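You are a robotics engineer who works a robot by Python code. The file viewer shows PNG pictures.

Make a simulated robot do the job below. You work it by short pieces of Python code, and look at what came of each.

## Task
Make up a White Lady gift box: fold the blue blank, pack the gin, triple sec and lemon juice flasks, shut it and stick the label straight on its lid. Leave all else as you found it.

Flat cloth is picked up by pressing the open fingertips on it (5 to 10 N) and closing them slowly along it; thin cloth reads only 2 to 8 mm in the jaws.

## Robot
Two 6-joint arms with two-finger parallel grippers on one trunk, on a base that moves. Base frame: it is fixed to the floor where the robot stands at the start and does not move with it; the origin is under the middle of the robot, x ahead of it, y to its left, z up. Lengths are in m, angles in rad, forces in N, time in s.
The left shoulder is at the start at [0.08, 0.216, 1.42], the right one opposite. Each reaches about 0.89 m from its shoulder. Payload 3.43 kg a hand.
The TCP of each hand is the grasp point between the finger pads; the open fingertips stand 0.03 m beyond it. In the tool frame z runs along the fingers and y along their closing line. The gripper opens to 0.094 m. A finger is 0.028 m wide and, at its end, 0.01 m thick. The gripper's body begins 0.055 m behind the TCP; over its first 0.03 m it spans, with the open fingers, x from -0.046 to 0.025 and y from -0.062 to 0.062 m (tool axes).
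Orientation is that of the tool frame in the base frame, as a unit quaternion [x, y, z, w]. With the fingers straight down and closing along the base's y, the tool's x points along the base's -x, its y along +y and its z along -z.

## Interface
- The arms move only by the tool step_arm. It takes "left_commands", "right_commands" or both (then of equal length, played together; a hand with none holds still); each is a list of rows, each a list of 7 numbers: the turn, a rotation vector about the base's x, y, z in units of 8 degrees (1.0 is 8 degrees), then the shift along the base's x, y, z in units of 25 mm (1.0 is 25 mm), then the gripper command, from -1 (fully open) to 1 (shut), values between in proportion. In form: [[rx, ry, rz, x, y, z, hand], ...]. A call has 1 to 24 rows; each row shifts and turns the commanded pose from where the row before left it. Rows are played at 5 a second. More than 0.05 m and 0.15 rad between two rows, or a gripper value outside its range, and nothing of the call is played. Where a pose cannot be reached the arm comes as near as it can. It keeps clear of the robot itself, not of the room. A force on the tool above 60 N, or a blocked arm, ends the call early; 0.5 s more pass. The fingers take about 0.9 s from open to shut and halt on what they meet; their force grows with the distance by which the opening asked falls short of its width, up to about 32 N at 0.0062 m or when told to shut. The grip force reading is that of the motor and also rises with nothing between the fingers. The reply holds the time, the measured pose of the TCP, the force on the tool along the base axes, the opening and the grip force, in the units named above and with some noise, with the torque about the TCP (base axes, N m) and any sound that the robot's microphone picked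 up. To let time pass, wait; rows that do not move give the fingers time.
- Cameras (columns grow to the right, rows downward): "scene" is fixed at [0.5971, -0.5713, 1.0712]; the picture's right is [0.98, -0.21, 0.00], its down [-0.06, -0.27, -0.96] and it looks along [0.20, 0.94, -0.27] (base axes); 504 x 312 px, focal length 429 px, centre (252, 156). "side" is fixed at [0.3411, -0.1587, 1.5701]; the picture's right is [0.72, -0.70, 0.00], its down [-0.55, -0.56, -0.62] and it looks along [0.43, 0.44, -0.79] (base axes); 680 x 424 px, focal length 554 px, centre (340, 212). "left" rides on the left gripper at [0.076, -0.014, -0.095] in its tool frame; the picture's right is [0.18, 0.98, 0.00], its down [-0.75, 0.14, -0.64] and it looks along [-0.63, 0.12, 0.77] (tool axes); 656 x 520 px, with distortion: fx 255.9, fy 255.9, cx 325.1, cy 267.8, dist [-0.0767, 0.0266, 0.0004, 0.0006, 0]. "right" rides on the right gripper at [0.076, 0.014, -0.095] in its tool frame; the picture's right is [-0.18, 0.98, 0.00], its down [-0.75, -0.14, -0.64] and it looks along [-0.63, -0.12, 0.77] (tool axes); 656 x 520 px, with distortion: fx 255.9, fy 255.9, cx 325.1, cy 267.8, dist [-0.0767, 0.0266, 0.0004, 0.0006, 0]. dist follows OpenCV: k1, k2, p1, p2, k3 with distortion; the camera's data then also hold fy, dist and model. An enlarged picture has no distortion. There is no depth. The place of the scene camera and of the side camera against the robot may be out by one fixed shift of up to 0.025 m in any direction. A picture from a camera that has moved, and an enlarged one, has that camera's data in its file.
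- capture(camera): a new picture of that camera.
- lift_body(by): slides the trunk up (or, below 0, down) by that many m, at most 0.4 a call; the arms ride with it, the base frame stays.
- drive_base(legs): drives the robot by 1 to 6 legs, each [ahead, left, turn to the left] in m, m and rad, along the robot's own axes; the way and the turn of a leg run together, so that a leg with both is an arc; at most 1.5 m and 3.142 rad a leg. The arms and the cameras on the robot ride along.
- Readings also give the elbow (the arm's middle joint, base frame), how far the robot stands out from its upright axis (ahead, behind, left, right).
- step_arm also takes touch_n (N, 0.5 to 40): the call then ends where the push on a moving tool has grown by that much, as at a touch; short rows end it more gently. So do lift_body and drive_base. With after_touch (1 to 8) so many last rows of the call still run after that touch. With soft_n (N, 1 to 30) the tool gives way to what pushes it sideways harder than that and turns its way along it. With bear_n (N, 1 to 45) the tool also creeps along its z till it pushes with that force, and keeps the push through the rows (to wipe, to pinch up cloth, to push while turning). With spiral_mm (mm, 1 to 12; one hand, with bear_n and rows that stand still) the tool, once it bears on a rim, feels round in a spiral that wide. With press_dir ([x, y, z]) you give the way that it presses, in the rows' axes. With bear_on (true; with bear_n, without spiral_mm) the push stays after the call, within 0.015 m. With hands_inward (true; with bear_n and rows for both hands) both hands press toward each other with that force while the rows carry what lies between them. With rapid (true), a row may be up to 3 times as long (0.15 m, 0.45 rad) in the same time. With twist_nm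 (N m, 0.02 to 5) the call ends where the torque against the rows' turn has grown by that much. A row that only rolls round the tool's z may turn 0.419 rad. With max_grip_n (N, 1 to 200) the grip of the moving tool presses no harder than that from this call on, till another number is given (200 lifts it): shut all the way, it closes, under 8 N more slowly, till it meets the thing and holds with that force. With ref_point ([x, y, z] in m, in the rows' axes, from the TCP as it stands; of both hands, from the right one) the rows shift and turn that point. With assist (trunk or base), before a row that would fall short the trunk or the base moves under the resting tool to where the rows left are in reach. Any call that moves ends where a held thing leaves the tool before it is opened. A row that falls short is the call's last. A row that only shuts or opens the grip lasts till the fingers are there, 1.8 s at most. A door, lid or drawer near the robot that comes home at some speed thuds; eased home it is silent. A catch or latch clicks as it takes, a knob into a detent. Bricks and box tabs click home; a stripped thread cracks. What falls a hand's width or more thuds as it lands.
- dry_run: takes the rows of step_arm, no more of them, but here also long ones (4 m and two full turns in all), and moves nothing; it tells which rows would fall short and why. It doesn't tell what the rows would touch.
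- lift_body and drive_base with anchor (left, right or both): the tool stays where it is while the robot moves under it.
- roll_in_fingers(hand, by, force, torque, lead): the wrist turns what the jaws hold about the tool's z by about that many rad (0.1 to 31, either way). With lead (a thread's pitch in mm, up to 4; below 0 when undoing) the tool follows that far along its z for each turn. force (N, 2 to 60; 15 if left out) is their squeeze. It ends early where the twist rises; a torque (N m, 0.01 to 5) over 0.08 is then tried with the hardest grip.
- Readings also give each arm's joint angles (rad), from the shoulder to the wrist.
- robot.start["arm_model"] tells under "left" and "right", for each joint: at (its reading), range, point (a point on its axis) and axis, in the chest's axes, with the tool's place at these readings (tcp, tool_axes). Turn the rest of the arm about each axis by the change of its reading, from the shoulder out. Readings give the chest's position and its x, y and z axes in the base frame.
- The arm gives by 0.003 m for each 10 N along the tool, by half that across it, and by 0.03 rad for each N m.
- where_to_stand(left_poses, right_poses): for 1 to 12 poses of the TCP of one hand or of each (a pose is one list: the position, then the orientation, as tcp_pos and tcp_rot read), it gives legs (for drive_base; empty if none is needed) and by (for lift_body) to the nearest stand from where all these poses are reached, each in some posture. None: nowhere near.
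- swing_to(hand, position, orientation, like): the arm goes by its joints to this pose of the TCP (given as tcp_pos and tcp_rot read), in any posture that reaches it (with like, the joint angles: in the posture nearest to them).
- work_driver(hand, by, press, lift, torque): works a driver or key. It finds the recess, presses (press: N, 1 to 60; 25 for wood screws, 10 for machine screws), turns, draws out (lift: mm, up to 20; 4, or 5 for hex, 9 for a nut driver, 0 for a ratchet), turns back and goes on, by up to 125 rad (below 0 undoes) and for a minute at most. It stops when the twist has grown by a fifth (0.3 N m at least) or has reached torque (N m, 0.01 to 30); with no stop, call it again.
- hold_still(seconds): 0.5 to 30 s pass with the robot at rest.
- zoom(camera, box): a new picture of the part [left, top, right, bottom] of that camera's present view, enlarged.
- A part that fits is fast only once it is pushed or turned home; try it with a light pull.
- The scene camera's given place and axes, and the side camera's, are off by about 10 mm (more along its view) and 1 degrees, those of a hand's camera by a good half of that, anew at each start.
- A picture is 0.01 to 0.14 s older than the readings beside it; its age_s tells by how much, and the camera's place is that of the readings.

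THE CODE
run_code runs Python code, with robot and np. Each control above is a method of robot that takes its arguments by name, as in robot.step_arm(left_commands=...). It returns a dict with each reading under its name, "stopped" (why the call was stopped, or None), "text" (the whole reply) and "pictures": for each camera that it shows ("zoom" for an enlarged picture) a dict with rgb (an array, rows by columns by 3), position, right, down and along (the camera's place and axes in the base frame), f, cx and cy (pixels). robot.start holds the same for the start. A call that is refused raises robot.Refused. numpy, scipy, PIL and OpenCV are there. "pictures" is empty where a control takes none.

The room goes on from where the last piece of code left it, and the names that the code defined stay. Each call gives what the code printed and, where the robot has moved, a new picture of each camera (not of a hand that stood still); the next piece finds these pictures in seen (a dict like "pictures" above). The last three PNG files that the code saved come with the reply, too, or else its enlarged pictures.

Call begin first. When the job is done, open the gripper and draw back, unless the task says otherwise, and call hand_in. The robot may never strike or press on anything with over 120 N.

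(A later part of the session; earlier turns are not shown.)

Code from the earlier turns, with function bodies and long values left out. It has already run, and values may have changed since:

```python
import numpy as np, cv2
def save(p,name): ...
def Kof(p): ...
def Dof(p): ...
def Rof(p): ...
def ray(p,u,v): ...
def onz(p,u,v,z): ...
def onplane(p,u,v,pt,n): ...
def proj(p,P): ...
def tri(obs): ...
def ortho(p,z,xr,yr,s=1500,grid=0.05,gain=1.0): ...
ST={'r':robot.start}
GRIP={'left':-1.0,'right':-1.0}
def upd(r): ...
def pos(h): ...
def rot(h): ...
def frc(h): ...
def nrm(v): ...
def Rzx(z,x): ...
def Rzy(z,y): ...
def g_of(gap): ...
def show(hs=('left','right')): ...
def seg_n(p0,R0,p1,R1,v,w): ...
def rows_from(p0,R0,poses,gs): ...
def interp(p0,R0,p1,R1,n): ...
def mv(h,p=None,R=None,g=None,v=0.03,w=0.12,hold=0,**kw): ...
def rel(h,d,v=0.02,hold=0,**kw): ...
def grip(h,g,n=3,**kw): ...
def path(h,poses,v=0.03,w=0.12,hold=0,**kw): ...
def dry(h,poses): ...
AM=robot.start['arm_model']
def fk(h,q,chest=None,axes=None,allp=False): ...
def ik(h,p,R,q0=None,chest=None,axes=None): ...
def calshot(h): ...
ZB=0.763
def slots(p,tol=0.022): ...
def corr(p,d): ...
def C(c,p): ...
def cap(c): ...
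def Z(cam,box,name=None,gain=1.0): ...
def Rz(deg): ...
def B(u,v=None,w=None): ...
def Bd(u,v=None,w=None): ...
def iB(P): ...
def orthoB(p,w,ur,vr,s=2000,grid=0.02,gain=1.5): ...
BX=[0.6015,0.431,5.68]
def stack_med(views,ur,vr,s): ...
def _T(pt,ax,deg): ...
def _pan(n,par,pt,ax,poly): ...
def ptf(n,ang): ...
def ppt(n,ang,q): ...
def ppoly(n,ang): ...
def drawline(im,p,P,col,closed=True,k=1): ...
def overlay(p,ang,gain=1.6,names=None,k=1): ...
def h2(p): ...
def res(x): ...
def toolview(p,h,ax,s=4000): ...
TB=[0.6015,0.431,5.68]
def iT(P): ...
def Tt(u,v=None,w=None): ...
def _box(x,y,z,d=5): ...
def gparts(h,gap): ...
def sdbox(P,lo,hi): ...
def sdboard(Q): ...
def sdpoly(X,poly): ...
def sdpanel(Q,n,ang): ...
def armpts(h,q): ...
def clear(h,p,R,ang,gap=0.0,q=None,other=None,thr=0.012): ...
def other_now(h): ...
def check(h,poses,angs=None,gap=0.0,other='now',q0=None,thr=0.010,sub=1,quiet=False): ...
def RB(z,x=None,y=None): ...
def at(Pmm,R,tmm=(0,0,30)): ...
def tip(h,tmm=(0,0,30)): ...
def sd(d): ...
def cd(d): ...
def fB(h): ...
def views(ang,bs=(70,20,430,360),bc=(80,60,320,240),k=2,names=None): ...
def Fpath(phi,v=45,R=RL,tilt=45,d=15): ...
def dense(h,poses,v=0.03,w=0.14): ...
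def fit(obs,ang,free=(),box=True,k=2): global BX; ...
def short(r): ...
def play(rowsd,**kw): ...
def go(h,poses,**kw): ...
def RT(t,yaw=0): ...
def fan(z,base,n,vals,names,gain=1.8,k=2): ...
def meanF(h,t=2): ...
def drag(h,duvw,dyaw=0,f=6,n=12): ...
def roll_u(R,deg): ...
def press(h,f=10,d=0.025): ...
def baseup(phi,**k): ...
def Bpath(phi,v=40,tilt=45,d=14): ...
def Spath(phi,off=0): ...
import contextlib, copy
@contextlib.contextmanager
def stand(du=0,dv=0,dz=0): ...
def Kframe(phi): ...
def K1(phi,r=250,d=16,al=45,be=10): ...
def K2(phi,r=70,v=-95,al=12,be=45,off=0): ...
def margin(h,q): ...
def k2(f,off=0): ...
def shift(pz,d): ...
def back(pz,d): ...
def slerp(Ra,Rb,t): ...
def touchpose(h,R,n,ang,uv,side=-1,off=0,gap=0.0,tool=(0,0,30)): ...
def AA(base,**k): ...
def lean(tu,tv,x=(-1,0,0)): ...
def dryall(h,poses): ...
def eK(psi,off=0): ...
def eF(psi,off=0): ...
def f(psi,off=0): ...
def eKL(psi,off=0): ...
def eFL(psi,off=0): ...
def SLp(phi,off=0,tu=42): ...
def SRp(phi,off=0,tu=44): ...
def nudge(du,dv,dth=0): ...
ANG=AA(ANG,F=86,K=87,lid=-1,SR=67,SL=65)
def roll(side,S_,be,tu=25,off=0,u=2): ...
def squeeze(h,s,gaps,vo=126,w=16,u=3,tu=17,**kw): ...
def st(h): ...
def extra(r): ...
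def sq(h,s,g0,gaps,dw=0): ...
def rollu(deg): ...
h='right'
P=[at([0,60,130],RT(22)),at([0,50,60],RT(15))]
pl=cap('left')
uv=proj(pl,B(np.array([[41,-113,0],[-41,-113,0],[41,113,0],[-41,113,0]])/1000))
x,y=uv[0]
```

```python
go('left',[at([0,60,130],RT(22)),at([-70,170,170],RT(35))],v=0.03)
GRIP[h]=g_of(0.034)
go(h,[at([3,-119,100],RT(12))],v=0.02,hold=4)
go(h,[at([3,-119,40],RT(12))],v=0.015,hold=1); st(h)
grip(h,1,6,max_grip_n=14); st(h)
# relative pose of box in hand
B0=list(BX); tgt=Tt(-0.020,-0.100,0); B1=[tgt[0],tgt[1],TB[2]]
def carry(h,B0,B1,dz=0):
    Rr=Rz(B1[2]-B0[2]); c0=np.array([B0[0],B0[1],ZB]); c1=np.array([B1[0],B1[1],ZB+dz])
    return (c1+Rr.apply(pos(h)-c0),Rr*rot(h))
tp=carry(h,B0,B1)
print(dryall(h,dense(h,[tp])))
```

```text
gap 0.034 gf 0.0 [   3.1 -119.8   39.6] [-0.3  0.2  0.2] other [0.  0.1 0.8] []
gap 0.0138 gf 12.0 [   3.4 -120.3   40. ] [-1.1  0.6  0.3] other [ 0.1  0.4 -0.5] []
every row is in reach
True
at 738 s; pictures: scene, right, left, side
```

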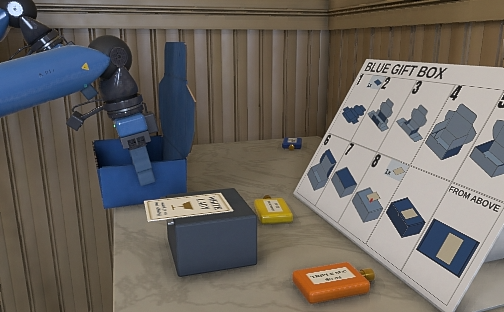

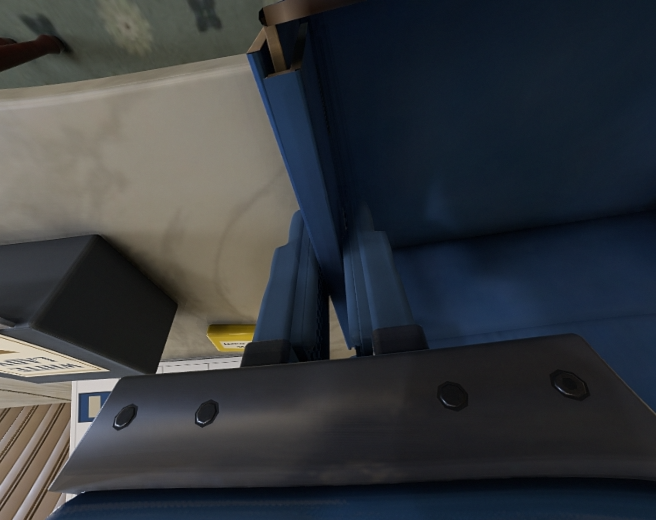

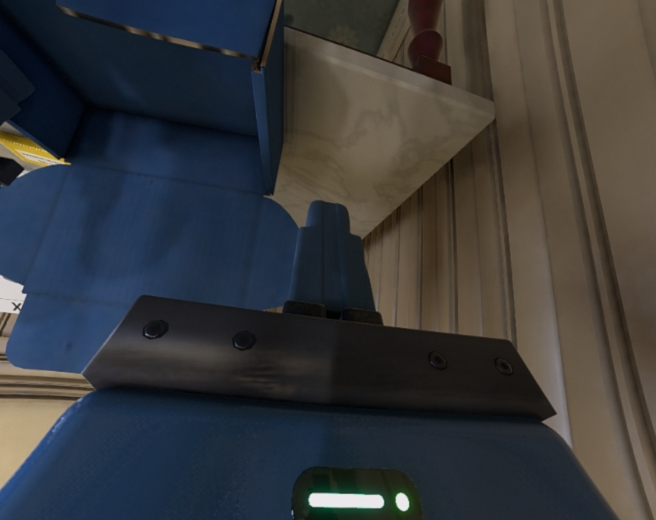

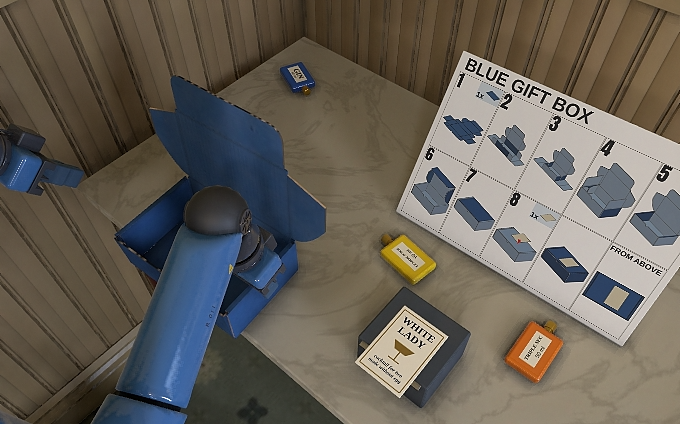

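```python
r=path(h,[(tp[0]+[0,0,0.001],tp[1])],v=0.005,w=0.02,hold=2); BX[:]=B1; st(h)
grip(h,g_of(0.036),4,max_grip_n=200); st(h)
go(h,[at([3,-119,105],RT(14)),at([-90,-200,190],RT(35))],v=0.025,hold=1)
a,b=views(ANG,bs=(100,20,460,360))
```

```text
gap 0.0138 gf 11.5 [   4.3 -119.1   41.2] [ 0.4 -0.5  0.1] other [-1.  -0.8 -0.9] []
gap 0.0357 gf 0.1 [   4.5 -119.2   41.4] [-0.4 -0.4 -0.1] other [-0.1  0.5  0.6] []
at 746 s; pictures: scene, right, side, o0.png, o1.png
```

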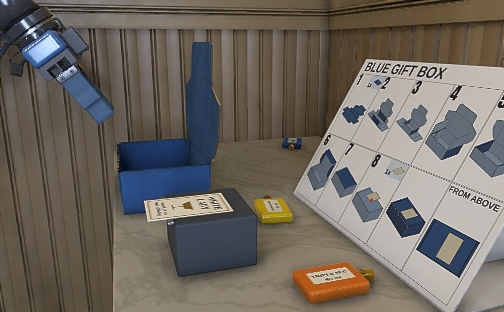

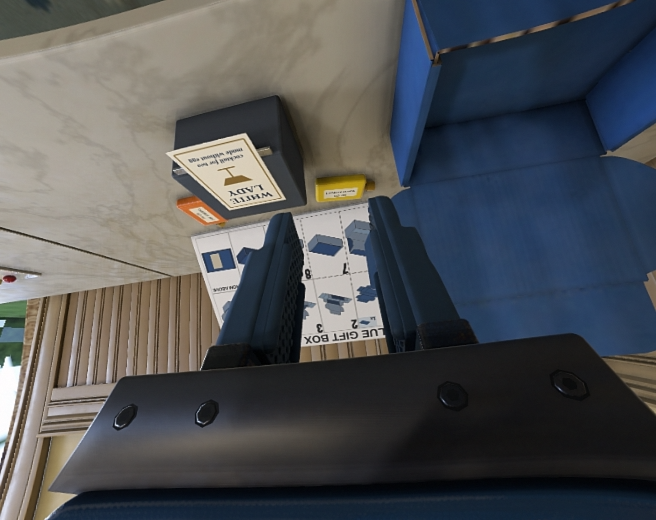

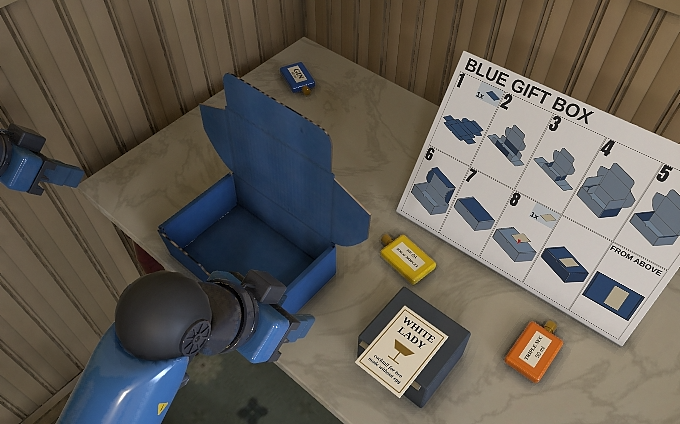

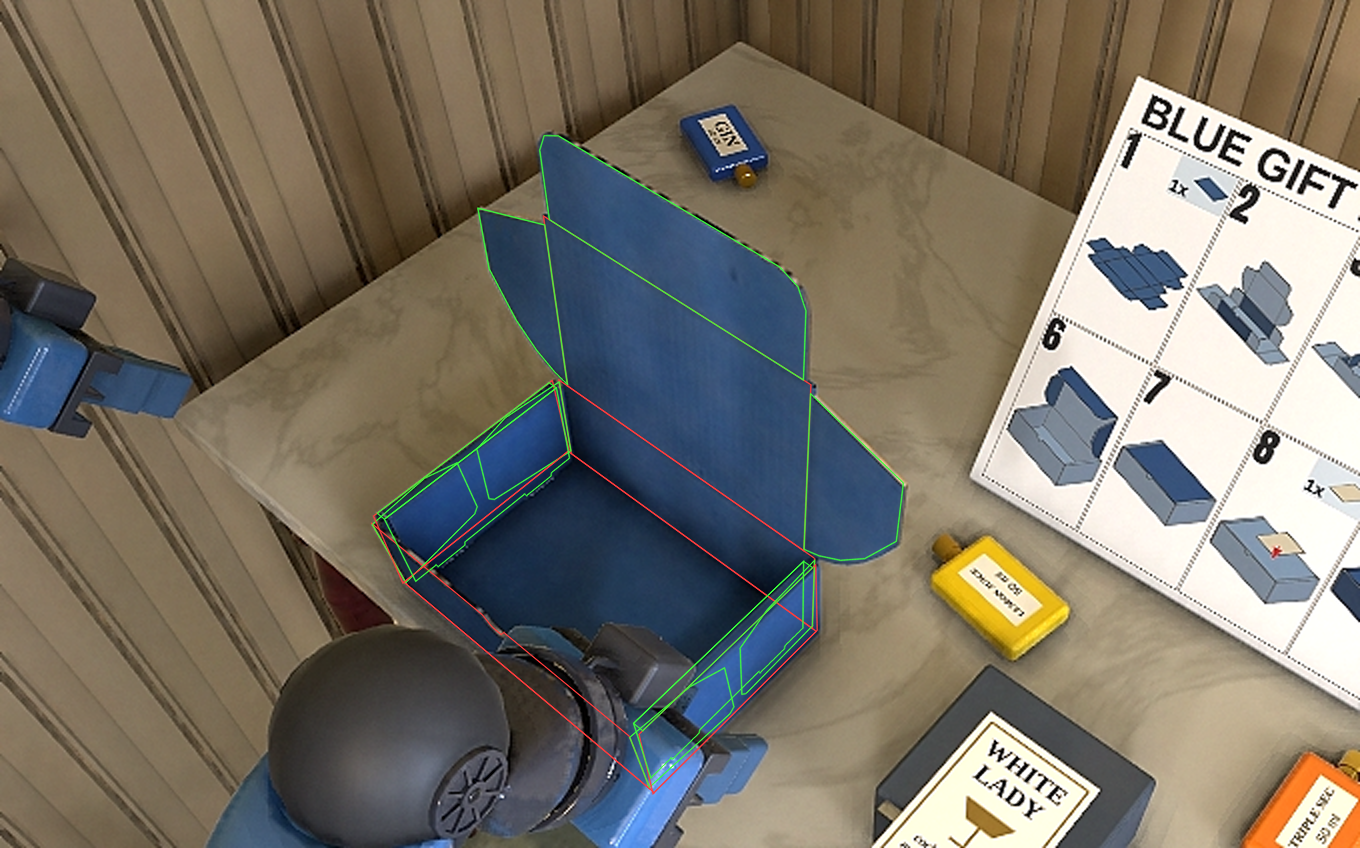

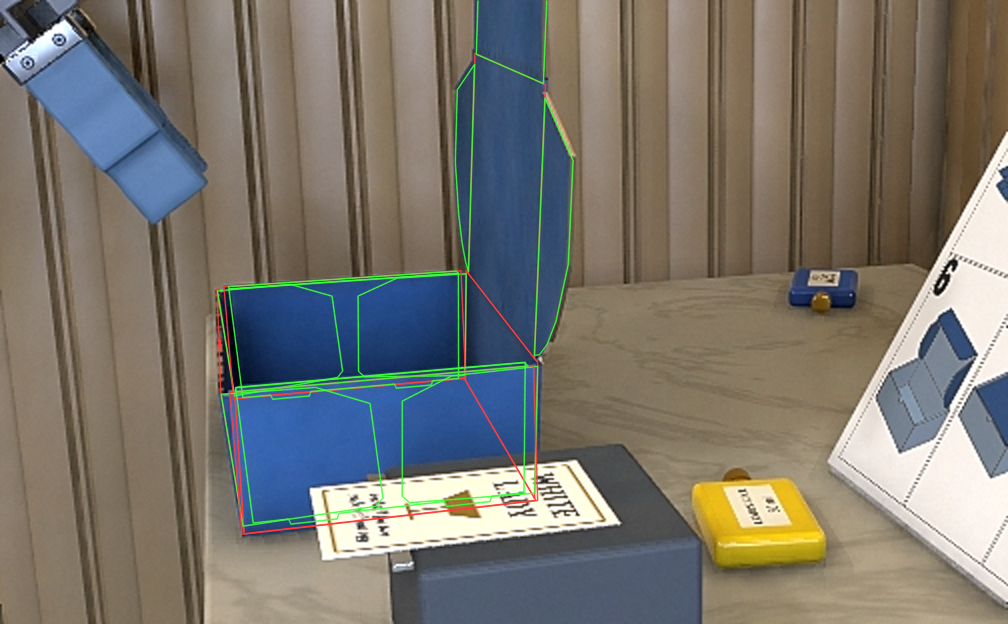

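```python
def orthoT(p,w,ur,vr,s=3000,grid=0.02,gain=1.5):
    global BX
    b=BX; BX=list(TB)
    try: return orthoB(p,w,ur,vr,s,grid,gain)
    finally: BX=b
zs=[Z('side',(265,50,335,105)),Z('side',(365,220,455,295)),Z('side',(490,305,580,390))]
im=[orthoT(zs[0],0.020,(0.31,0.46),(0.09,0.24)),orthoT(zs[1],0.020,(0.08,0.23),(-0.37,-0.22)),orthoT(zs[2],0.020,(0.08,0.23),(-0.62,-0.47))]
H=min(i.shape[0] for i in im); save(np.hstack([i[:H] for i in im]),'fl.png')
zc=[Z('scene',(270,128,314,156)),Z('scene',(245,190,305,230)),Z('scene',(285,250,385,312))]
save(np.hstack([np.clip(z['rgb']*1.4,0,255).astype(np.uint8) for z in zc]),'fl2.png')
save(np.hstack([np.clip(z['rgb']*1.4,0,255).astype(np.uint8)[:,100:-100] for z in zs]),'fl3.png')
```

```text
at 746 s; pictures: fl.png, fl2.png, fl3.png
```

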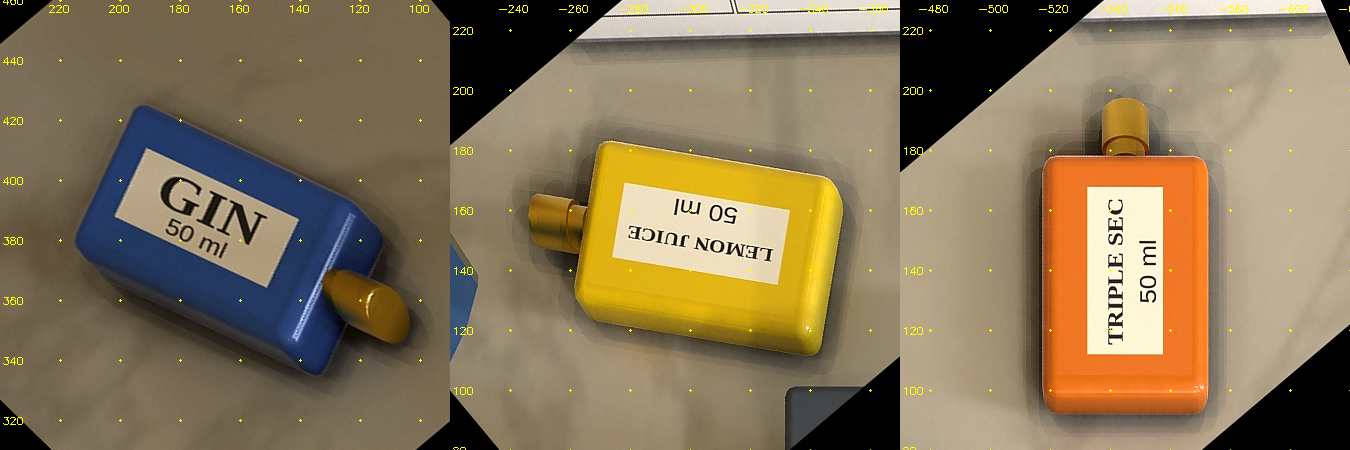

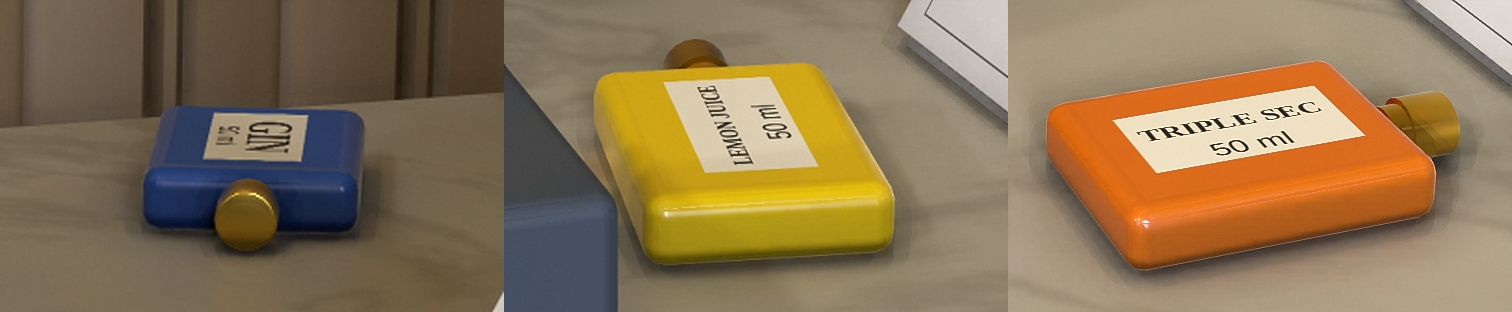

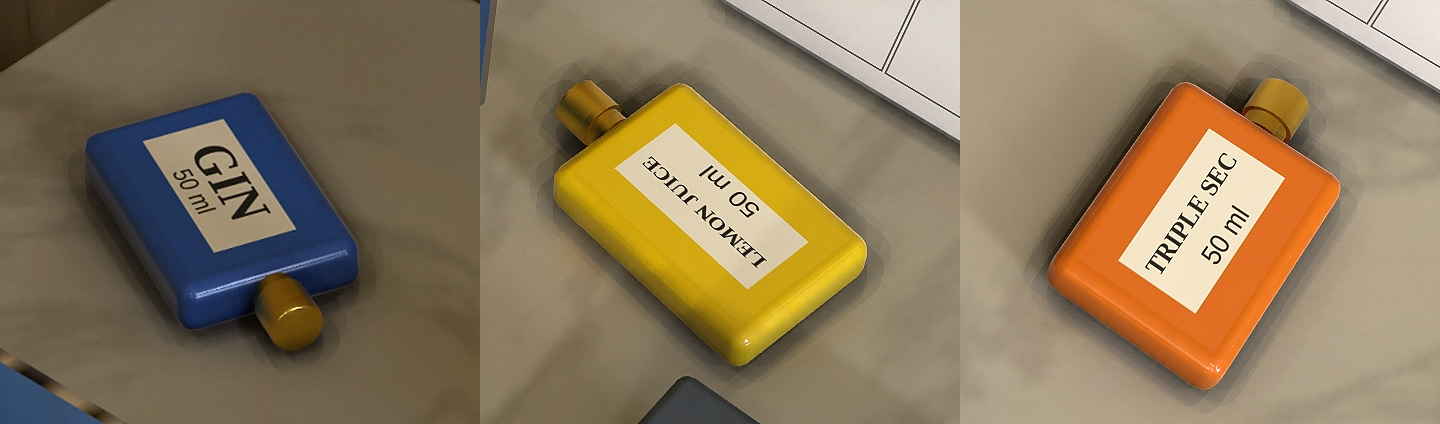

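```python
obsF={'gin':[((243,140),(213,113)),((326,119),(287,115)),((396,229),(282,161)),((313,253),(204,159))],
'lemon':[((236,167),(159,82)),((294,124),(266,77)),((427,242),(314,166)),((372,288),(200,173))],
'orange':[((351,128),(305,86)),((425,177),(357,135)),((336,314),(149,174)),((259,261),(105,120))]}
FL={}
for i,(n,o) in enumerate(obsF.items()):
    X=[tri([(zs[i],*a),(zc[i],*b)]) for a,b in o]
    P=np.array([iT(x) for x,e in X])*1000
    print(n,P.round(1).tolist(),[max(e) for x,e in X])
    Q=np.array([iT(onz(zs[i],*a,ZB+0.015)) for a,b in o])*1000
    c=Q.mean(0); d=(Q[2]+Q[3]-Q[0]-Q[1]); 
    if n!='gin': d=-d
    FL[n]=(c,np.degrees(np.arctan2(d[1],d[0]))); print('  centre',c.round(1),'cap dir',FL[n][1].round(1))
print(iT([ST['r']['robot x, y, heading'][0],ST['r']['robot x, y, heading'][1],0]), ST['r']['stands out'])
print({k:v for k,v in AM['left'].items()})
```

```text
gin [[394.4, 209.1, 12.9], [411.8, 193.8, 15.7], [388.8, 144.2, 15.2], [370.6, 157.9, 12.8]] [0.0004, 0.0026, 0.0019, 0.0003]
  centre [392.2 175.8  15. ] cap dir -115.8
lemon [[148.4, -272.3, 14.8], [173.5, -275.9, 14.2], [164.1, -331.4, 14.5], [139.1, -328.6, 15.3]] [0.0003, 0.0009, 0.0008, 0.0001]
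  centre [ 155.5 -302.2   15. ] cap dir 81.0
orange [[172.6, -532.9, 14.6], [172.9, -557.7, 14.3], [116.3, -558.0, 14.2], [116.2, -532.7, 14.6]] [0.0008, 0.0011, 0.001, 0.001]
  centre [ 143.1 -545.2   15. ] cap dir 0.1
[-0.5362 -0.134  -0.763 ] [0.449, 0.384, 0.364, 0.366]
{'at': [0.65607, 0.17593, 0.0, 1.82125, 0.0, -1.99718, -0.65607], 'range': [[-1.8675, 1.8675], [-1.15192, 2.16421], [0.0, 0.0], [0.03491, 2.56563], [-2.86234, 2.86234], [-2.00713, 2.00713], [-3.00197, 3.00197]], 'point': [[0.0797, 0.2155, 0.1021], [0.0797, 0.2155, 0.0002], [0.0948, 0.2271, -0.1068], [0.1589, 0.2764, -0.3501], [0.2444, 0.3422, -0.3417], [0.4001, 0.4621, -0.2524], [0.4001, 0.4621, -0.3224]], 'axis': [[-0.0002, -0.0001, 1.0], [0.61, -0.7924, 0.0], [0.0, 0.0, 0.0], [0.61, -0.7924, 0.0], [-0.7214, -0.5554, -0.4138], [0.61, -0.7924, 0.0], [-0.0002, -0.0002, 1.0]], 'slides': [False, False, False, False, False, False, False], 'tcp': [0.4002, 0.4622, -0.4574], 'tool_axes': [[-1.0, -0.0001, -0.0002], [-0.0001, 1.0, 0.0002], [0.0002, 0.0002, -1.0]]}
at 746 s; pictures: none, as the robot has not moved
```

```python
def RTt(t,yaw=0):  # in table frame: tilt t toward heading yaw
    return Rzx(Rz(TB[2]).apply([sd(t)*cd(yaw),sd(t)*sd(yaw),-cd(t)]),Rz(TB[2]).apply([-cd(yaw)*cd(t),-sd(yaw)*cd(t),-sd(t)]))
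def atT(Pmm,R,tmm=(0,0,30)): return (Tt(np.array(Pmm,float)/1000)-R.apply(np.array(tmm,float)/1000),R)
def PQ(pz): return [float(x) for x in np.r_[pz[0],pz[1].as_quat()]]
for t in (12,25):
    g=atT([392,176,2],RTt(t,64.2)); g2=atT([392,176,80],RTt(t,64.2))
    print(t,robot.where_to_stand(left_poses=[PQ(g),PQ(g2)])['text'])
P=[atT([-200,60,130],RTt(15)),atT([-250,40,0],RTt(-15))]
check('left',P,ANG); dryall('left',dense('left',P))
```

```text
12 legs: [[0.3, -0.075, 0.0], [0.0, 0.0, -0.262]]
by: -0.1
25 legs: [[0.225, -0.075, 0.0], [0.0, 0.0, -0.524]]
by: -0.2
0 B [-188.  160.  159.] err 0.000 [-0.36 -0.22  2.31 -0.03 -1.83  0.11] {}
1 B [-222.  140.   29.] err 0.000 [-0.39 -0.09  1.77  0.04 -1.94  0.17] {}
every row is in reach
at 746 s; pictures: scene, side
```

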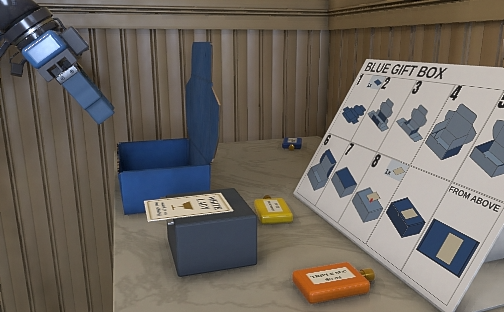

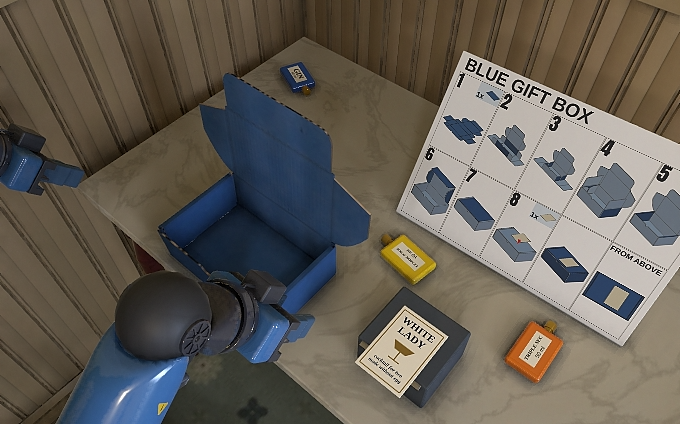

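```python
P=[atT([-200,60,110],RTt(10)),atT([-190,60,60],RTt(0)),atT([-190,60,60],RTt(0,70)),atT([-190,60,60],RTt(0,140)),atT([-190,60,60],RTt(0,175))]
check('left',P,ANG); ok=dryall('left',dense('left',P))
if ok: go('left',P,v=0.03,w=0.14,hold=1)
pl=cap('left'); save(np.clip(cv2.resize(pl['rgb'],None,fx=2,fy=2,interpolation=cv2.INTER_CUBIC)*1.8,0,255).astype(np.uint8),'z2.png')
```

```text
0 B [-185.  160.  140.] err 0.000 [-0.35 -0.18  2.23 -0.02 -1.87  0.11] {}
1 B [-170.  160.   90.] err 0.000 [-0.33 -0.08  1.97  0.   -1.89  0.1 ] {}
2 B [-170.  160.   90.] err 0.000 [-0.33 -0.08  1.97  0.   -1.89  1.32] {}
3 B [-170.  160.   90.] err 0.000 [-0.33 -0.08  1.97  0.   -1.89  2.54] {}
   way 4 err 0.024 [-0.27 -0.08  0.    1.98  0.03 -1.89  3.  ]
4 B [-170.  160.   90.] err 0.024 [-0.27 -0.08  1.98  0.03 -1.89  3.  ] {}
left hand would fall short: row 24 (row 24: joint 6 at its end (1 is at the shoulder); short by 0.002 m and 0.122 rad; no clear posture reaches the last pose from here; it does with the base 0.1 m ahead and 0.0 to the left; it does with the tool turned by [0.262, 0.0, 0.0] rad about the base axes; with assist the robot looks for a place from which the rows are in reach)
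at 746 s; pictures: scene, side, z2.png
```

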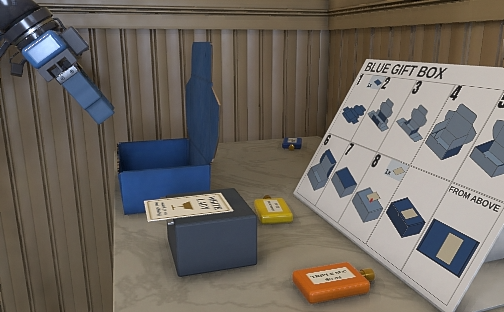

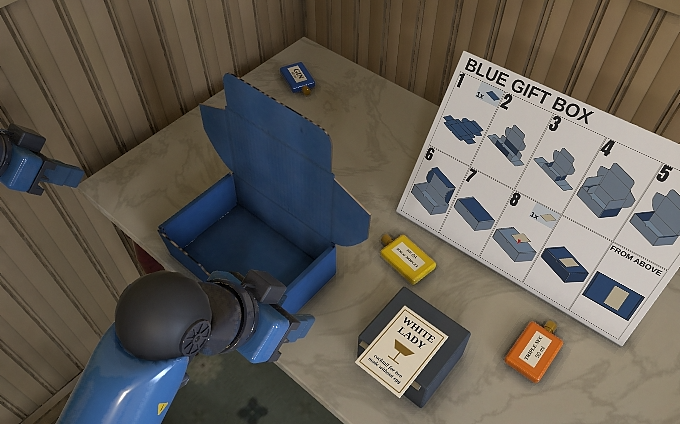

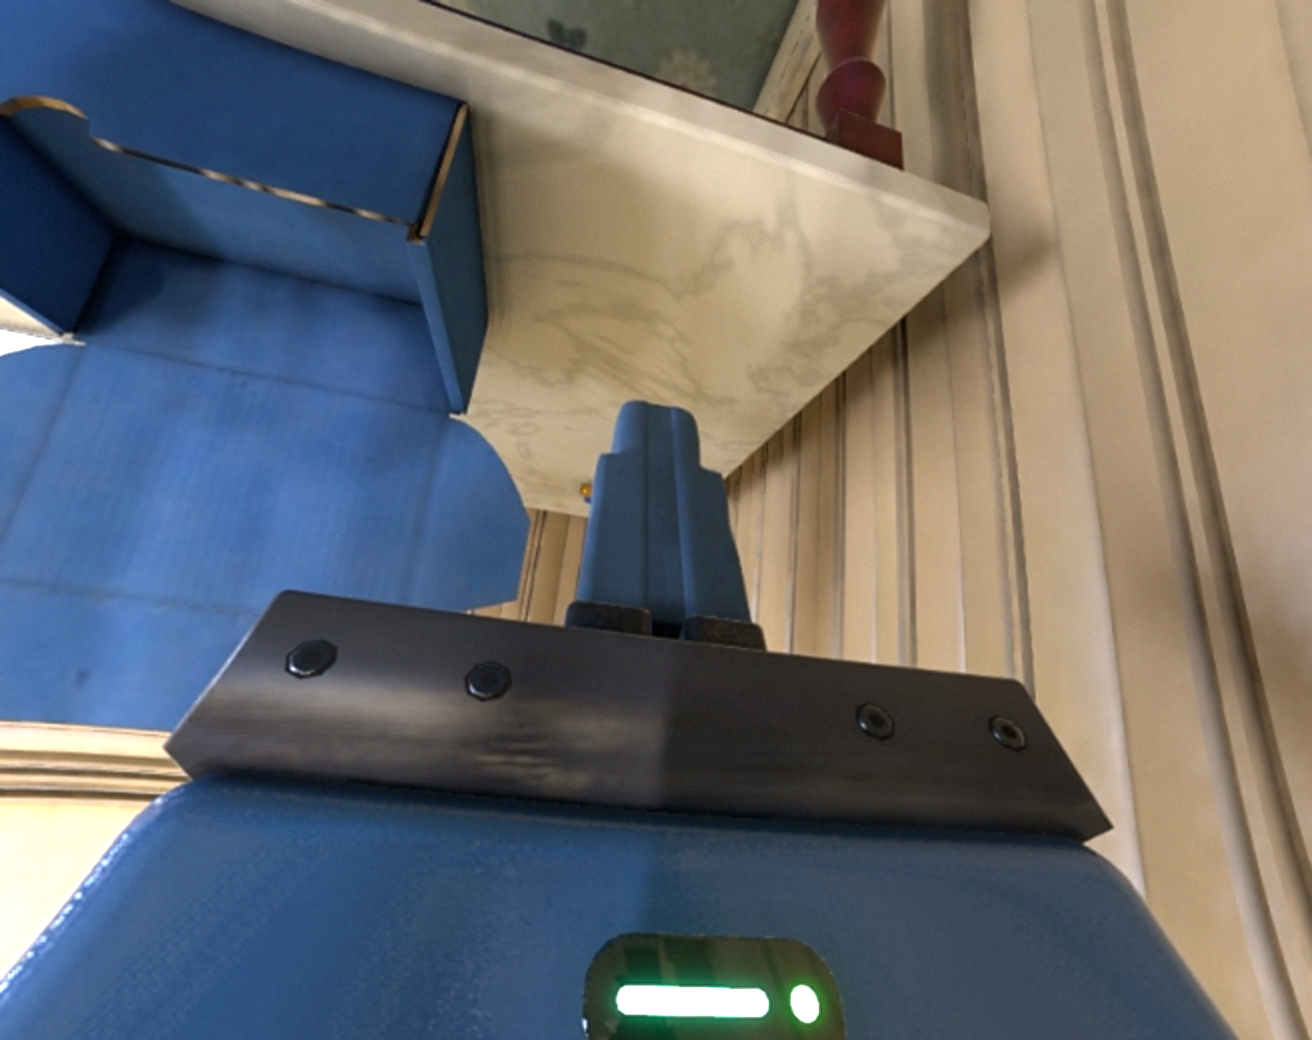

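```python
P=[atT([-200,60,110],RTt(10)),atT([-190,60,60],RTt(0)),atT([-190,60,60],RTt(0,-75)),atT([-190,60,60],RTt(0,-150))]
check('left',P,ANG); ok=dryall('left',dense('left',P))
if ok: go('left',P,v=0.03,w=0.14,hold=1)
pl=cap('left'); save(np.clip(cv2.resize(pl['rgb'],None,fx=2,fy=2,interpolation=cv2.INTER_CUBIC)*1.8,0,255).astype(np.uint8),'z2.png')
```

```text
0 B [-185.  160.  140.] err 0.000 [-0.35 -0.18  2.23 -0.02 -1.87  0.11] {}
1 B [-170.  160.   90.] err 0.000 [-0.33 -0.08  1.97  0.   -1.89  0.1 ] {}
2 B [-170.  160.   90.] err 0.000 [-0.33 -0.08  1.97  0.   -1.89 -1.21] {}
3 B [-170.  160.   90.] err 0.000 [-0.33 -0.08  1.97  0.   -1.89 -2.52] {}
every row is in reach
at 751 s; pictures: scene, left, side, z2.png
```

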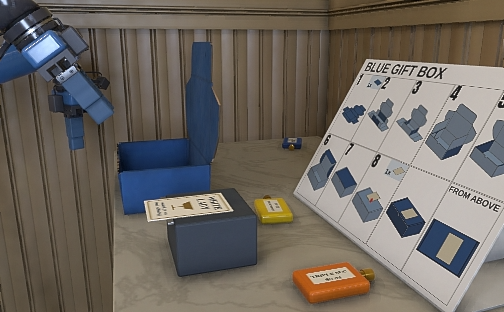

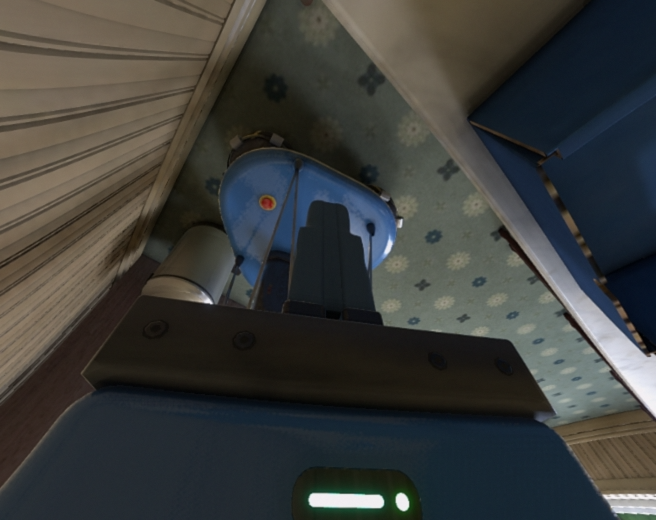

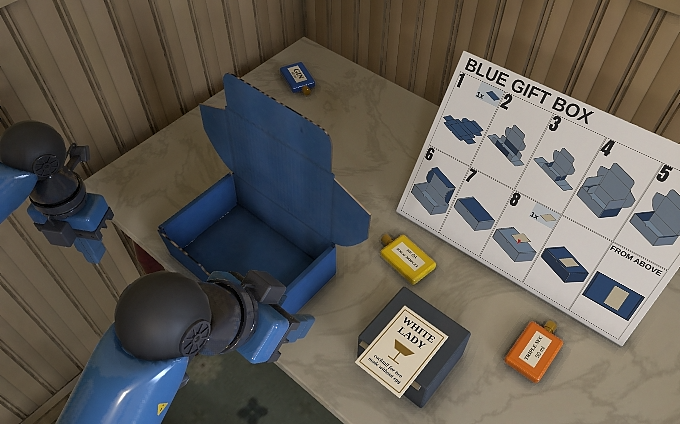

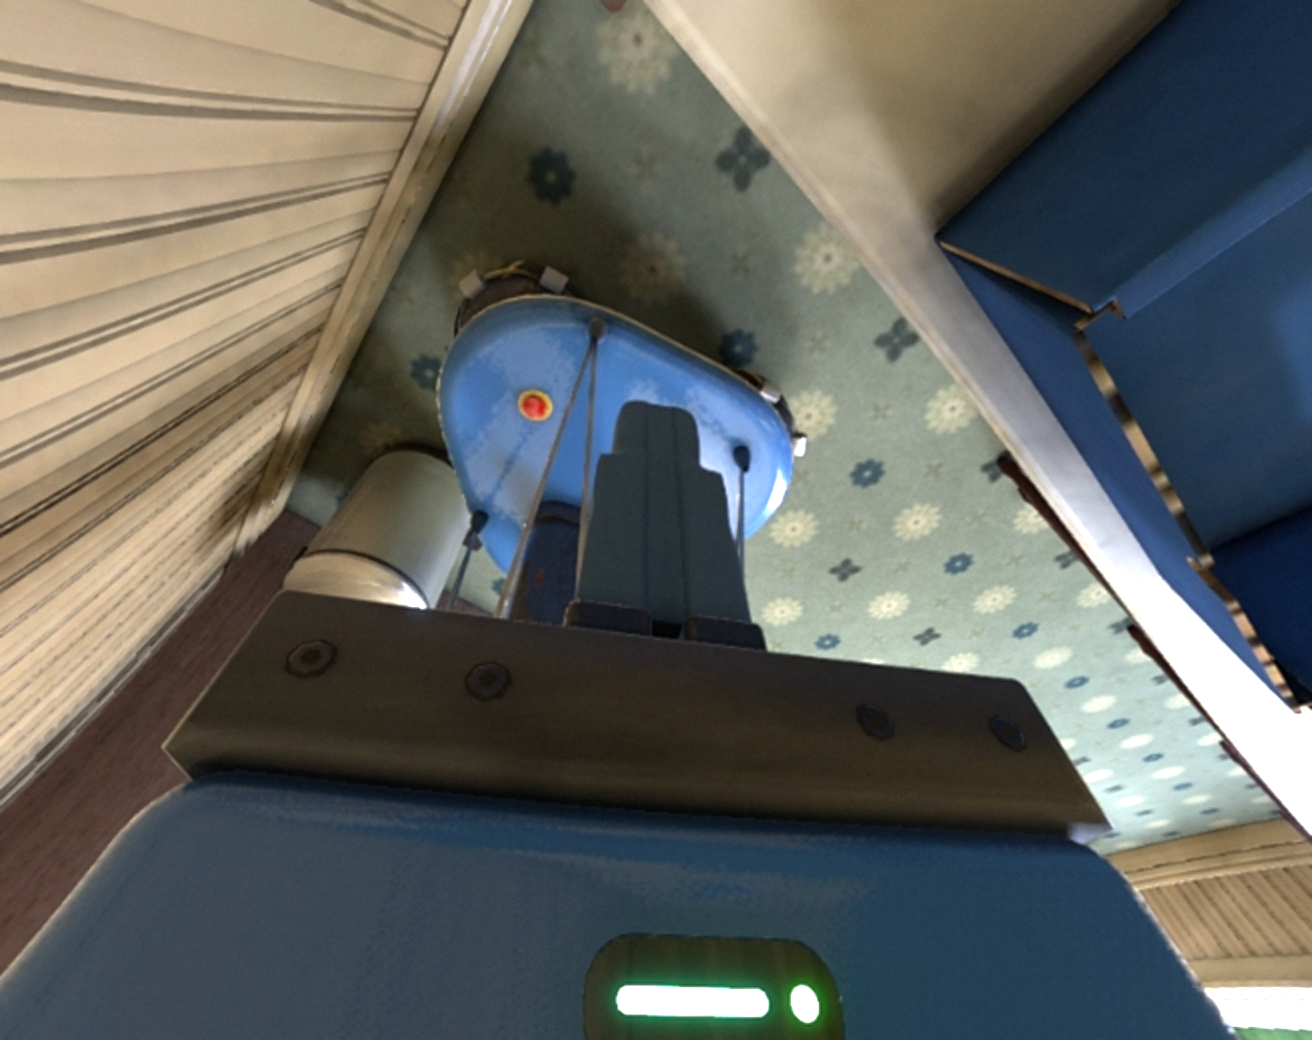

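```python
pA=pl
GRIP['left']=-1
P=[atT([-190,60,60],RTt(25,-150))]
check('left',P,ANG); ok=dryall('left',dense('left',P))
P=[atT([-215,20,-20],RTt(0,-150))]
check('left',P,ANG); ok=dryall('left',dense('left',P))
if ok: go('left',P,v=0.03,w=0.14,hold=4)
pB=cap('left'); save(np.clip(cv2.resize(pB['rgb'],None,fx=2,fy=2,interpolation=cv2.INTER_CUBIC)*1.8,0,255).astype(np.uint8),'z2.png')
x,y,th=ST['r']['robot x, y, heading']
def toR(P): return Rz(-np.degrees(th)).apply(np.array(P)-[x,y,0])
for nm,px,z in (('rod foot',(597,328),0.28),('wheelL',(510,265),0.15),('wheelL side',(458,320),0.15),('top edge',(640,318),0.27),('leg foot',(613,5),0.0),('rodR',(741,455),0.28)):
    print(nm,toR(onz(pA,px[0]/2,px[1]/2,z)).round(3),(iT(onz(pA,px[0]/2,px[1]/2,z))*1000).round(0))
```

```text
way 0 err 0.009 [-0.25  0.01  0.    1.84  0.13 -2.01 -2.56]
   way 0 err 0.035 [-0.19  0.08  0.    1.69  0.24 -2.01 -2.57]
0 B [-159.  166.   87.] err 0.035 [-0.19  0.08  1.69  0.24 -2.01 -2.57] {}
left hand would fall short: row 2, 3, 4 (row 2: joint 5 at its end (1 is at the shoulder); short by 0.002 m and 0.052 rad; the last pose is in reach with the trunk moved by 0.1 m; with assist the robot looks for a place from which the rows are in reach)
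0 B [-195.  120.   10.] err 0.000 [-0.47 -0.15  1.79  0.   -1.64 -2.38] {}
every row is in reach
rod foot [0.227 0.103 0.28 ] [-340.   19. -483.]
wheelL [0.211 0.243 0.15 ] [-388.  152. -613.]
wheelL side [0.1   0.291 0.15 ] [-507.  172. -613.]
top edge [0.26  0.058 0.27 ] [-297.  -17. -493.]
leg foot [0.538 0.241 0.   ] [ -70.  226. -763.]
rodR [ 0.152 -0.167  0.28 ] [-349. -261. -483.]
at 753 s; pictures: scene, left, side, z2.png
```

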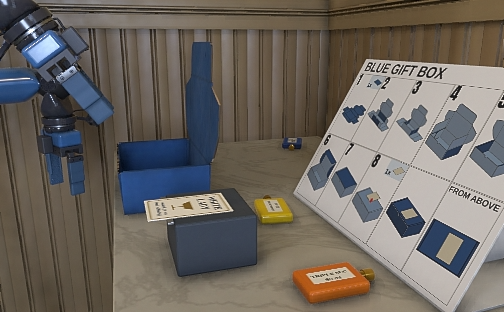

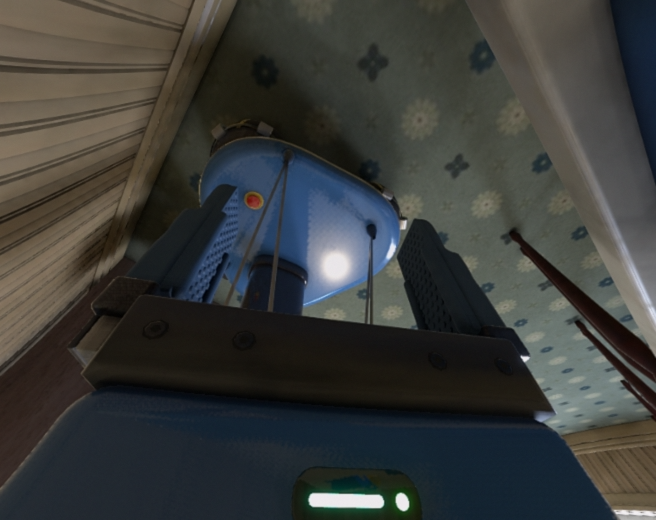

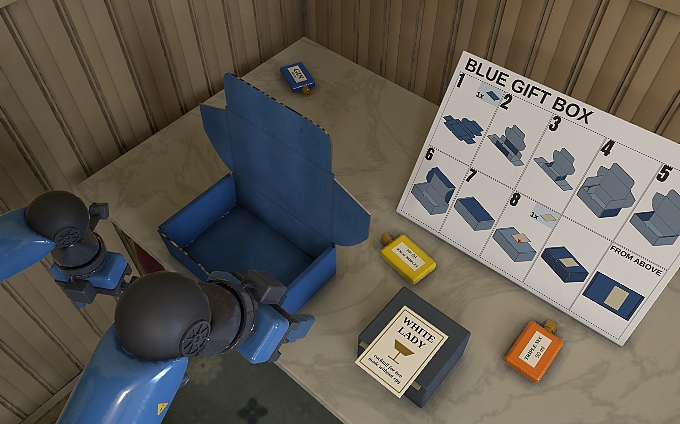

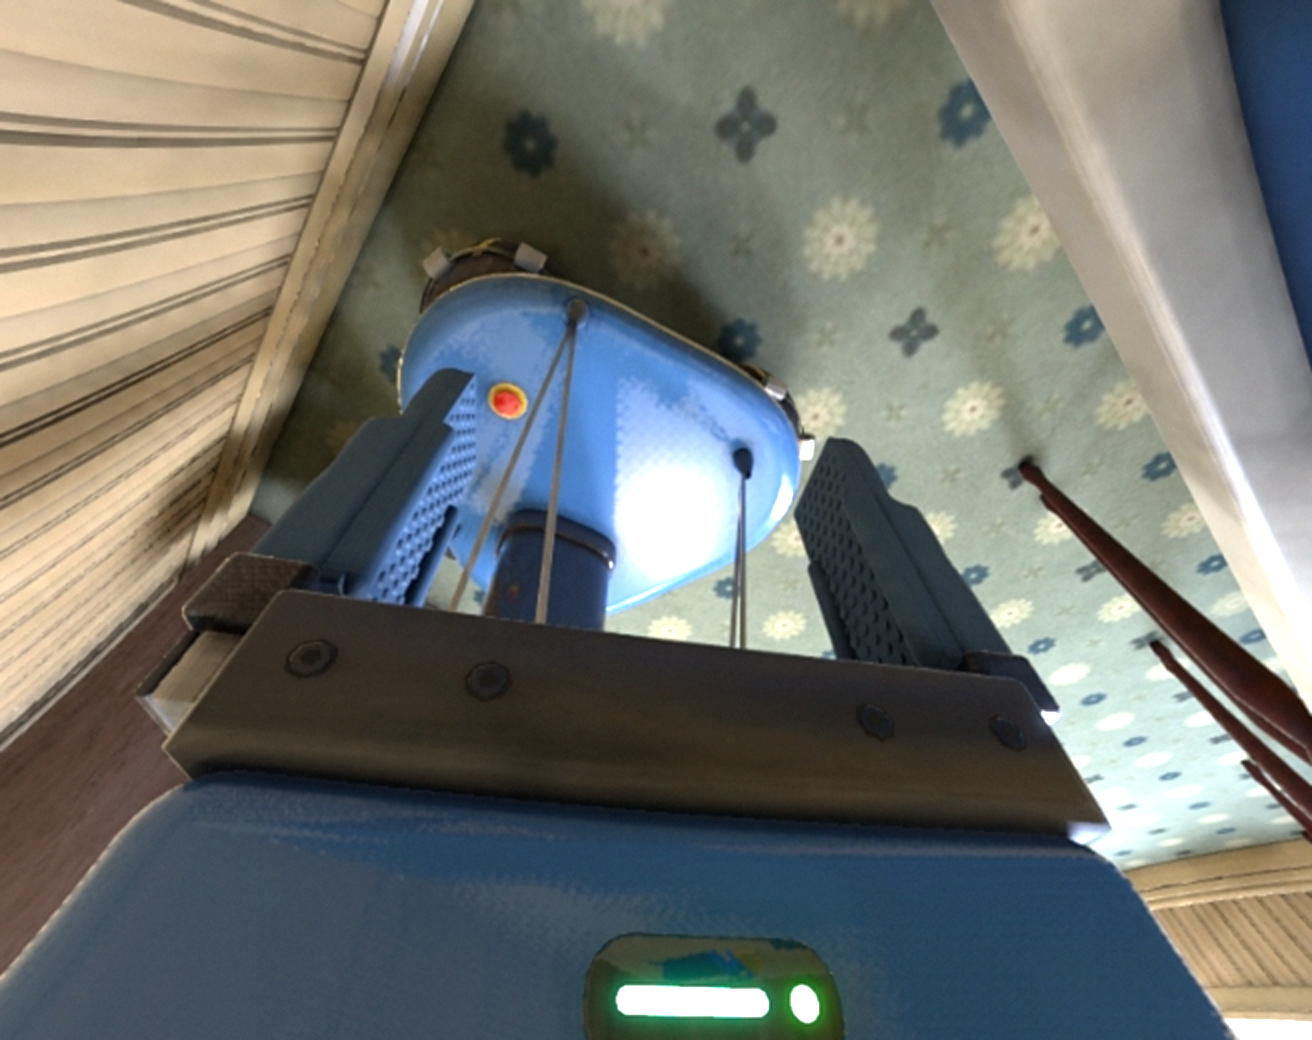

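```python
for nm,a_,b_ in (('footL',(597,328),(576,312)),('footR',(741,455),(742,460)),('estop',(534,405),(507,401)),('blockL',(472,284),(437,263)),('blockL2',(553,280),(530,258)),('blockR',(798,445),(807,448))):
    X,e=tri([(pA,a_[0]/2,a_[1]/2),(pB,b_[0]/2,b_[1]/2)]); print(nm,toR(X).round(3),e)
def plane(p,a,b):
    o,d1=ray(p,a[0]/2,a[1]/2); o,d2=ray(p,b[0]/2,b[1]/2); return o,nrm(np.cross(d1,d2))
for nm,la,lb in (('rod1',((595,340),(580,600)),((572,330),(541,620))),('rod2',((592,342),(503,612)),((568,330),(455,605)))):
    o,n=plane(pA,*la)
    for t in (0,0.5,1):
        px=np.array(lb[0])*(1-t)+np.array(lb[1])*t
        print(nm,toR(onplane(pB,px[0]/2,px[1]/2,o,n)).round(3))
print('leg',(iT(onz(pB,1027/2,467/2,0))*1000).round(0))
@contextlib.contextmanager
def standT(u,v,hd,z):
    r=ST['r']; r2=dict(r); c=Tt(u/1000,v/1000,0); r2['chest position']=np.array([c[0],c[1],z]); r2['chest axes']=Rz(TB[2]+hd).as_matrix().T; ST['r']=r2
    try: yield
    finally: ST['r']=r
q0=np.array([0,0.6,0,1.0,0,-1.4,1.0])
for (u,v,hd,z) in ((-330,-110,0,1.2),(-300,-110,0,1.2),(-300,-110,-15,1.2),(-330,-110,-15,1.15),(-300,-130,-15,1.25)):
    with standT(u,v,hd,z):
        print('stand',u,v,hd,z)
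        check('left',[atT([392,176,2],RTt(15,64.2)),atT([392,176,100],RTt(15,64.2))],ANG,gap=0.08,other=None,q0=q0,thr=0.03)
```

```text
footL [0.228 0.103 0.286] [0.0008, 0.0008]
footR [ 0.242 -0.072  0.486] [0.0009, 0.0009]
estop [0.085 0.139 0.276] [0.0004, 0.0004]
blockL [0.17  0.281 0.176] [0.0004, 0.0004]
blockL2 [0.223 0.18  0.162] [0.0003, 0.0003]
blockR [ 0.205 -0.236  0.277] [0.0006, 0.0006]
rod1 [0.229 0.101 0.35 ]
rod1 [0.18  0.072 0.528]
rod1 [0.157 0.055 0.653]
rod2 [0.223 0.104 0.338]
rod2 [0.179 0.106 0.539]
rod2 [0.163 0.108 0.668]
leg [ -60. -877. -763.]
stand -330 -110 0 1.2
0 B [409. 269.  31.] err 0.000 [ 0.03  0.85  0.85 -0.23 -1.58  1.08] {'fing:table': 1, 'fing:apron': 26, 'fing:gin': -11, 'arm:wL': -7}
1 B [409. 269. 129.] err 0.000 [ 0.03  0.9   1.05 -0.24 -1.83  1.02] {'arm:wL': 6}
stand -300 -110 0 1.2
0 B [409. 269.  31.] err 0.000 [ 0.03  0.73  1.08 -0.23 -1.68  1.05] {'fing:table': 1, 'fing:apron': 26, 'fing:gin': -11, 'arm:wL': -19}
1 B [409. 269. 129.] err 0.000 [ 0.03  0.81  1.24 -0.25 -1.92  0.99] {'arm:wL': -15}
stand -300 -110 -15 1.2
0 B [409. 269.  31.] err 0.000 [ 0.34  0.56  1.37 -0.23 -1.79  0.97] {'fing:table': 1, 'fing:apron': 26, 'fing:gin': -11, 'arm:wL': -35}
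   way 1 err 0.006 [ 0.34  0.66  0.    1.52 -0.25 -2.01  0.91]
1 B [409. 269. 129.] err 0.006 [ 0.34  0.66  1.52 -0.25 -2.01  0.91] {'arm:wL': -32}
stand -330 -110 -15 1.15
0 B [409. 269.  31.] err 0.000 [ 0.34  0.69  1.3  -0.23 -1.85  0.96] {'fing:table': 1, 'fing:apron': 26, 'fing:gin': -11, 'arm:wL': -32}
   way 1 err 0.014 [ 0.34  0.8   0.    1.4  -0.26 -2.01  0.91]
1 B [409. 269. 129.] err 0.014 [ 0.34  0.8   1.4  -0.26 -2.01  0.91] {'arm:wL': -33}
stand -300 -130 -15 1.25
0 B [409. 269.  31.] err 0.000 [ 0.38  0.54  1.25 -0.22 -1.65  0.97] {'fing:table': 1, 'fing:apron': 26, 'fing:gin': -11, 'arm:lid': 21, 'arm:wL': -43}
1 B [409. 269. 129.] err 0.000 [ 0.38  0.61  1.44 -0.23 -1.9   0.91] {'arm:lid': 21, 'arm:tuck': 28, 'arm:wL': -36}
at 753 s; pictures: none, as the robot has not moved
```

```python
import itertools
def legclear(u,v,hd):
    c=np.array([u,v])+Rz(hd).apply([147,255,0])[:2]; return np.linalg.norm(c-[-70,226])-122, 320-c[1]-110
res=[]
for u,v,hd,z,t in itertools.product((-350,-330),(-130,-110),(0,8),(1.15,1.2,1.25),(3,10)):
    with standT(u,v,hd,z):
        m=1e9; ee=0; q=q0; q5=0
        for pz in (atT([392,176,2],RTt(t,64.2)),atT([392,176,60],RTt(t,64.2))):
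            q,e=ik('left',*pz,q); ee=max(ee,e); q5=min(q5,q[5])
            c=clear('left',*pz,ANG,0.08,q,None,0.2); m=min(m,min(v_ for k,v_ in c.items() if k.startswith('arm')))
        if ee<1e-4: res.append((m,u,v,hd,z,t,round(q[3],2),round(q5,2),np.round(legclear(u,v,hd))))
for r_ in sorted(res,key=lambda x:-x[0])[:25]: print(r_)
```

```text
(50, -330, -110, 0, 1.25, 10, np.float64(0.8), np.float64(-1.61), array([17., 65.]))
(48, -330, -130, 0, 1.25, 10, np.float64(0.78), np.float64(-1.6), array([30., 85.]))
(38, -350, -110, 0, 1.2, 10, np.float64(0.73), np.float64(-1.65), array([34., 65.]))
(36, -350, -130, 0, 1.2, 10, np.float64(0.71), np.float64(-1.64), array([45., 85.]))
(36, -330, -110, 0, 1.2, 3, np.float64(0.8), np.float64(-1.75), array([17., 65.]))
(33, -330, -130, 0, 1.2, 3, np.float64(0.78), np.float64(-1.74), array([30., 85.]))
(31, -350, -130, 0, 1.15, 3, np.float64(0.65), np.float64(-1.75), array([45., 85.]))
(31, -350, -110, 0, 1.15, 3, np.float64(0.68), np.float64(-1.76), array([34., 65.]))
(18, -330, -110, 8, 1.15, 10, np.float64(0.72), np.float64(-1.72), array([41., 47.]))
(15, -330, -130, 8, 1.15, 10, np.float64(0.71), np.float64(-1.71), array([49., 67.]))
(9, -330, -110, 0, 1.2, 10, np.float64(0.92), np.float64(-1.75), array([17., 65.]))
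(6, -330, -110, 0, 1.15, 3, np.float64(0.88), np.float64(-1.87), array([17., 65.]))
(4, -330, -130, 0, 1.2, 10, np.float64(0.91), np.float64(-1.74), array([30., 85.]))
(0, -350, -110, 0, 1.15, 10, np.float64(0.83), np.float64(-1.78), array([34., 65.]))
(-2, -330, -130, 0, 1.15, 3, np.float64(0.87), np.float64(-1.86), array([30., 85.]))
(-6, -350, -130, 0, 1.15, 10, np.float64(0.81), np.float64(-1.77), array([45., 85.]))
(-9, -330, -110, 0, 1.15, 10, np.float64(1.0), np.float64(-1.86), array([17., 65.]))
(-19, -330, -130, 0, 1.15, 10, np.float64(0.99), np.float64(-1.85), array([30., 85.]))
at 753 s; pictures: none, as the robot has not moved
```

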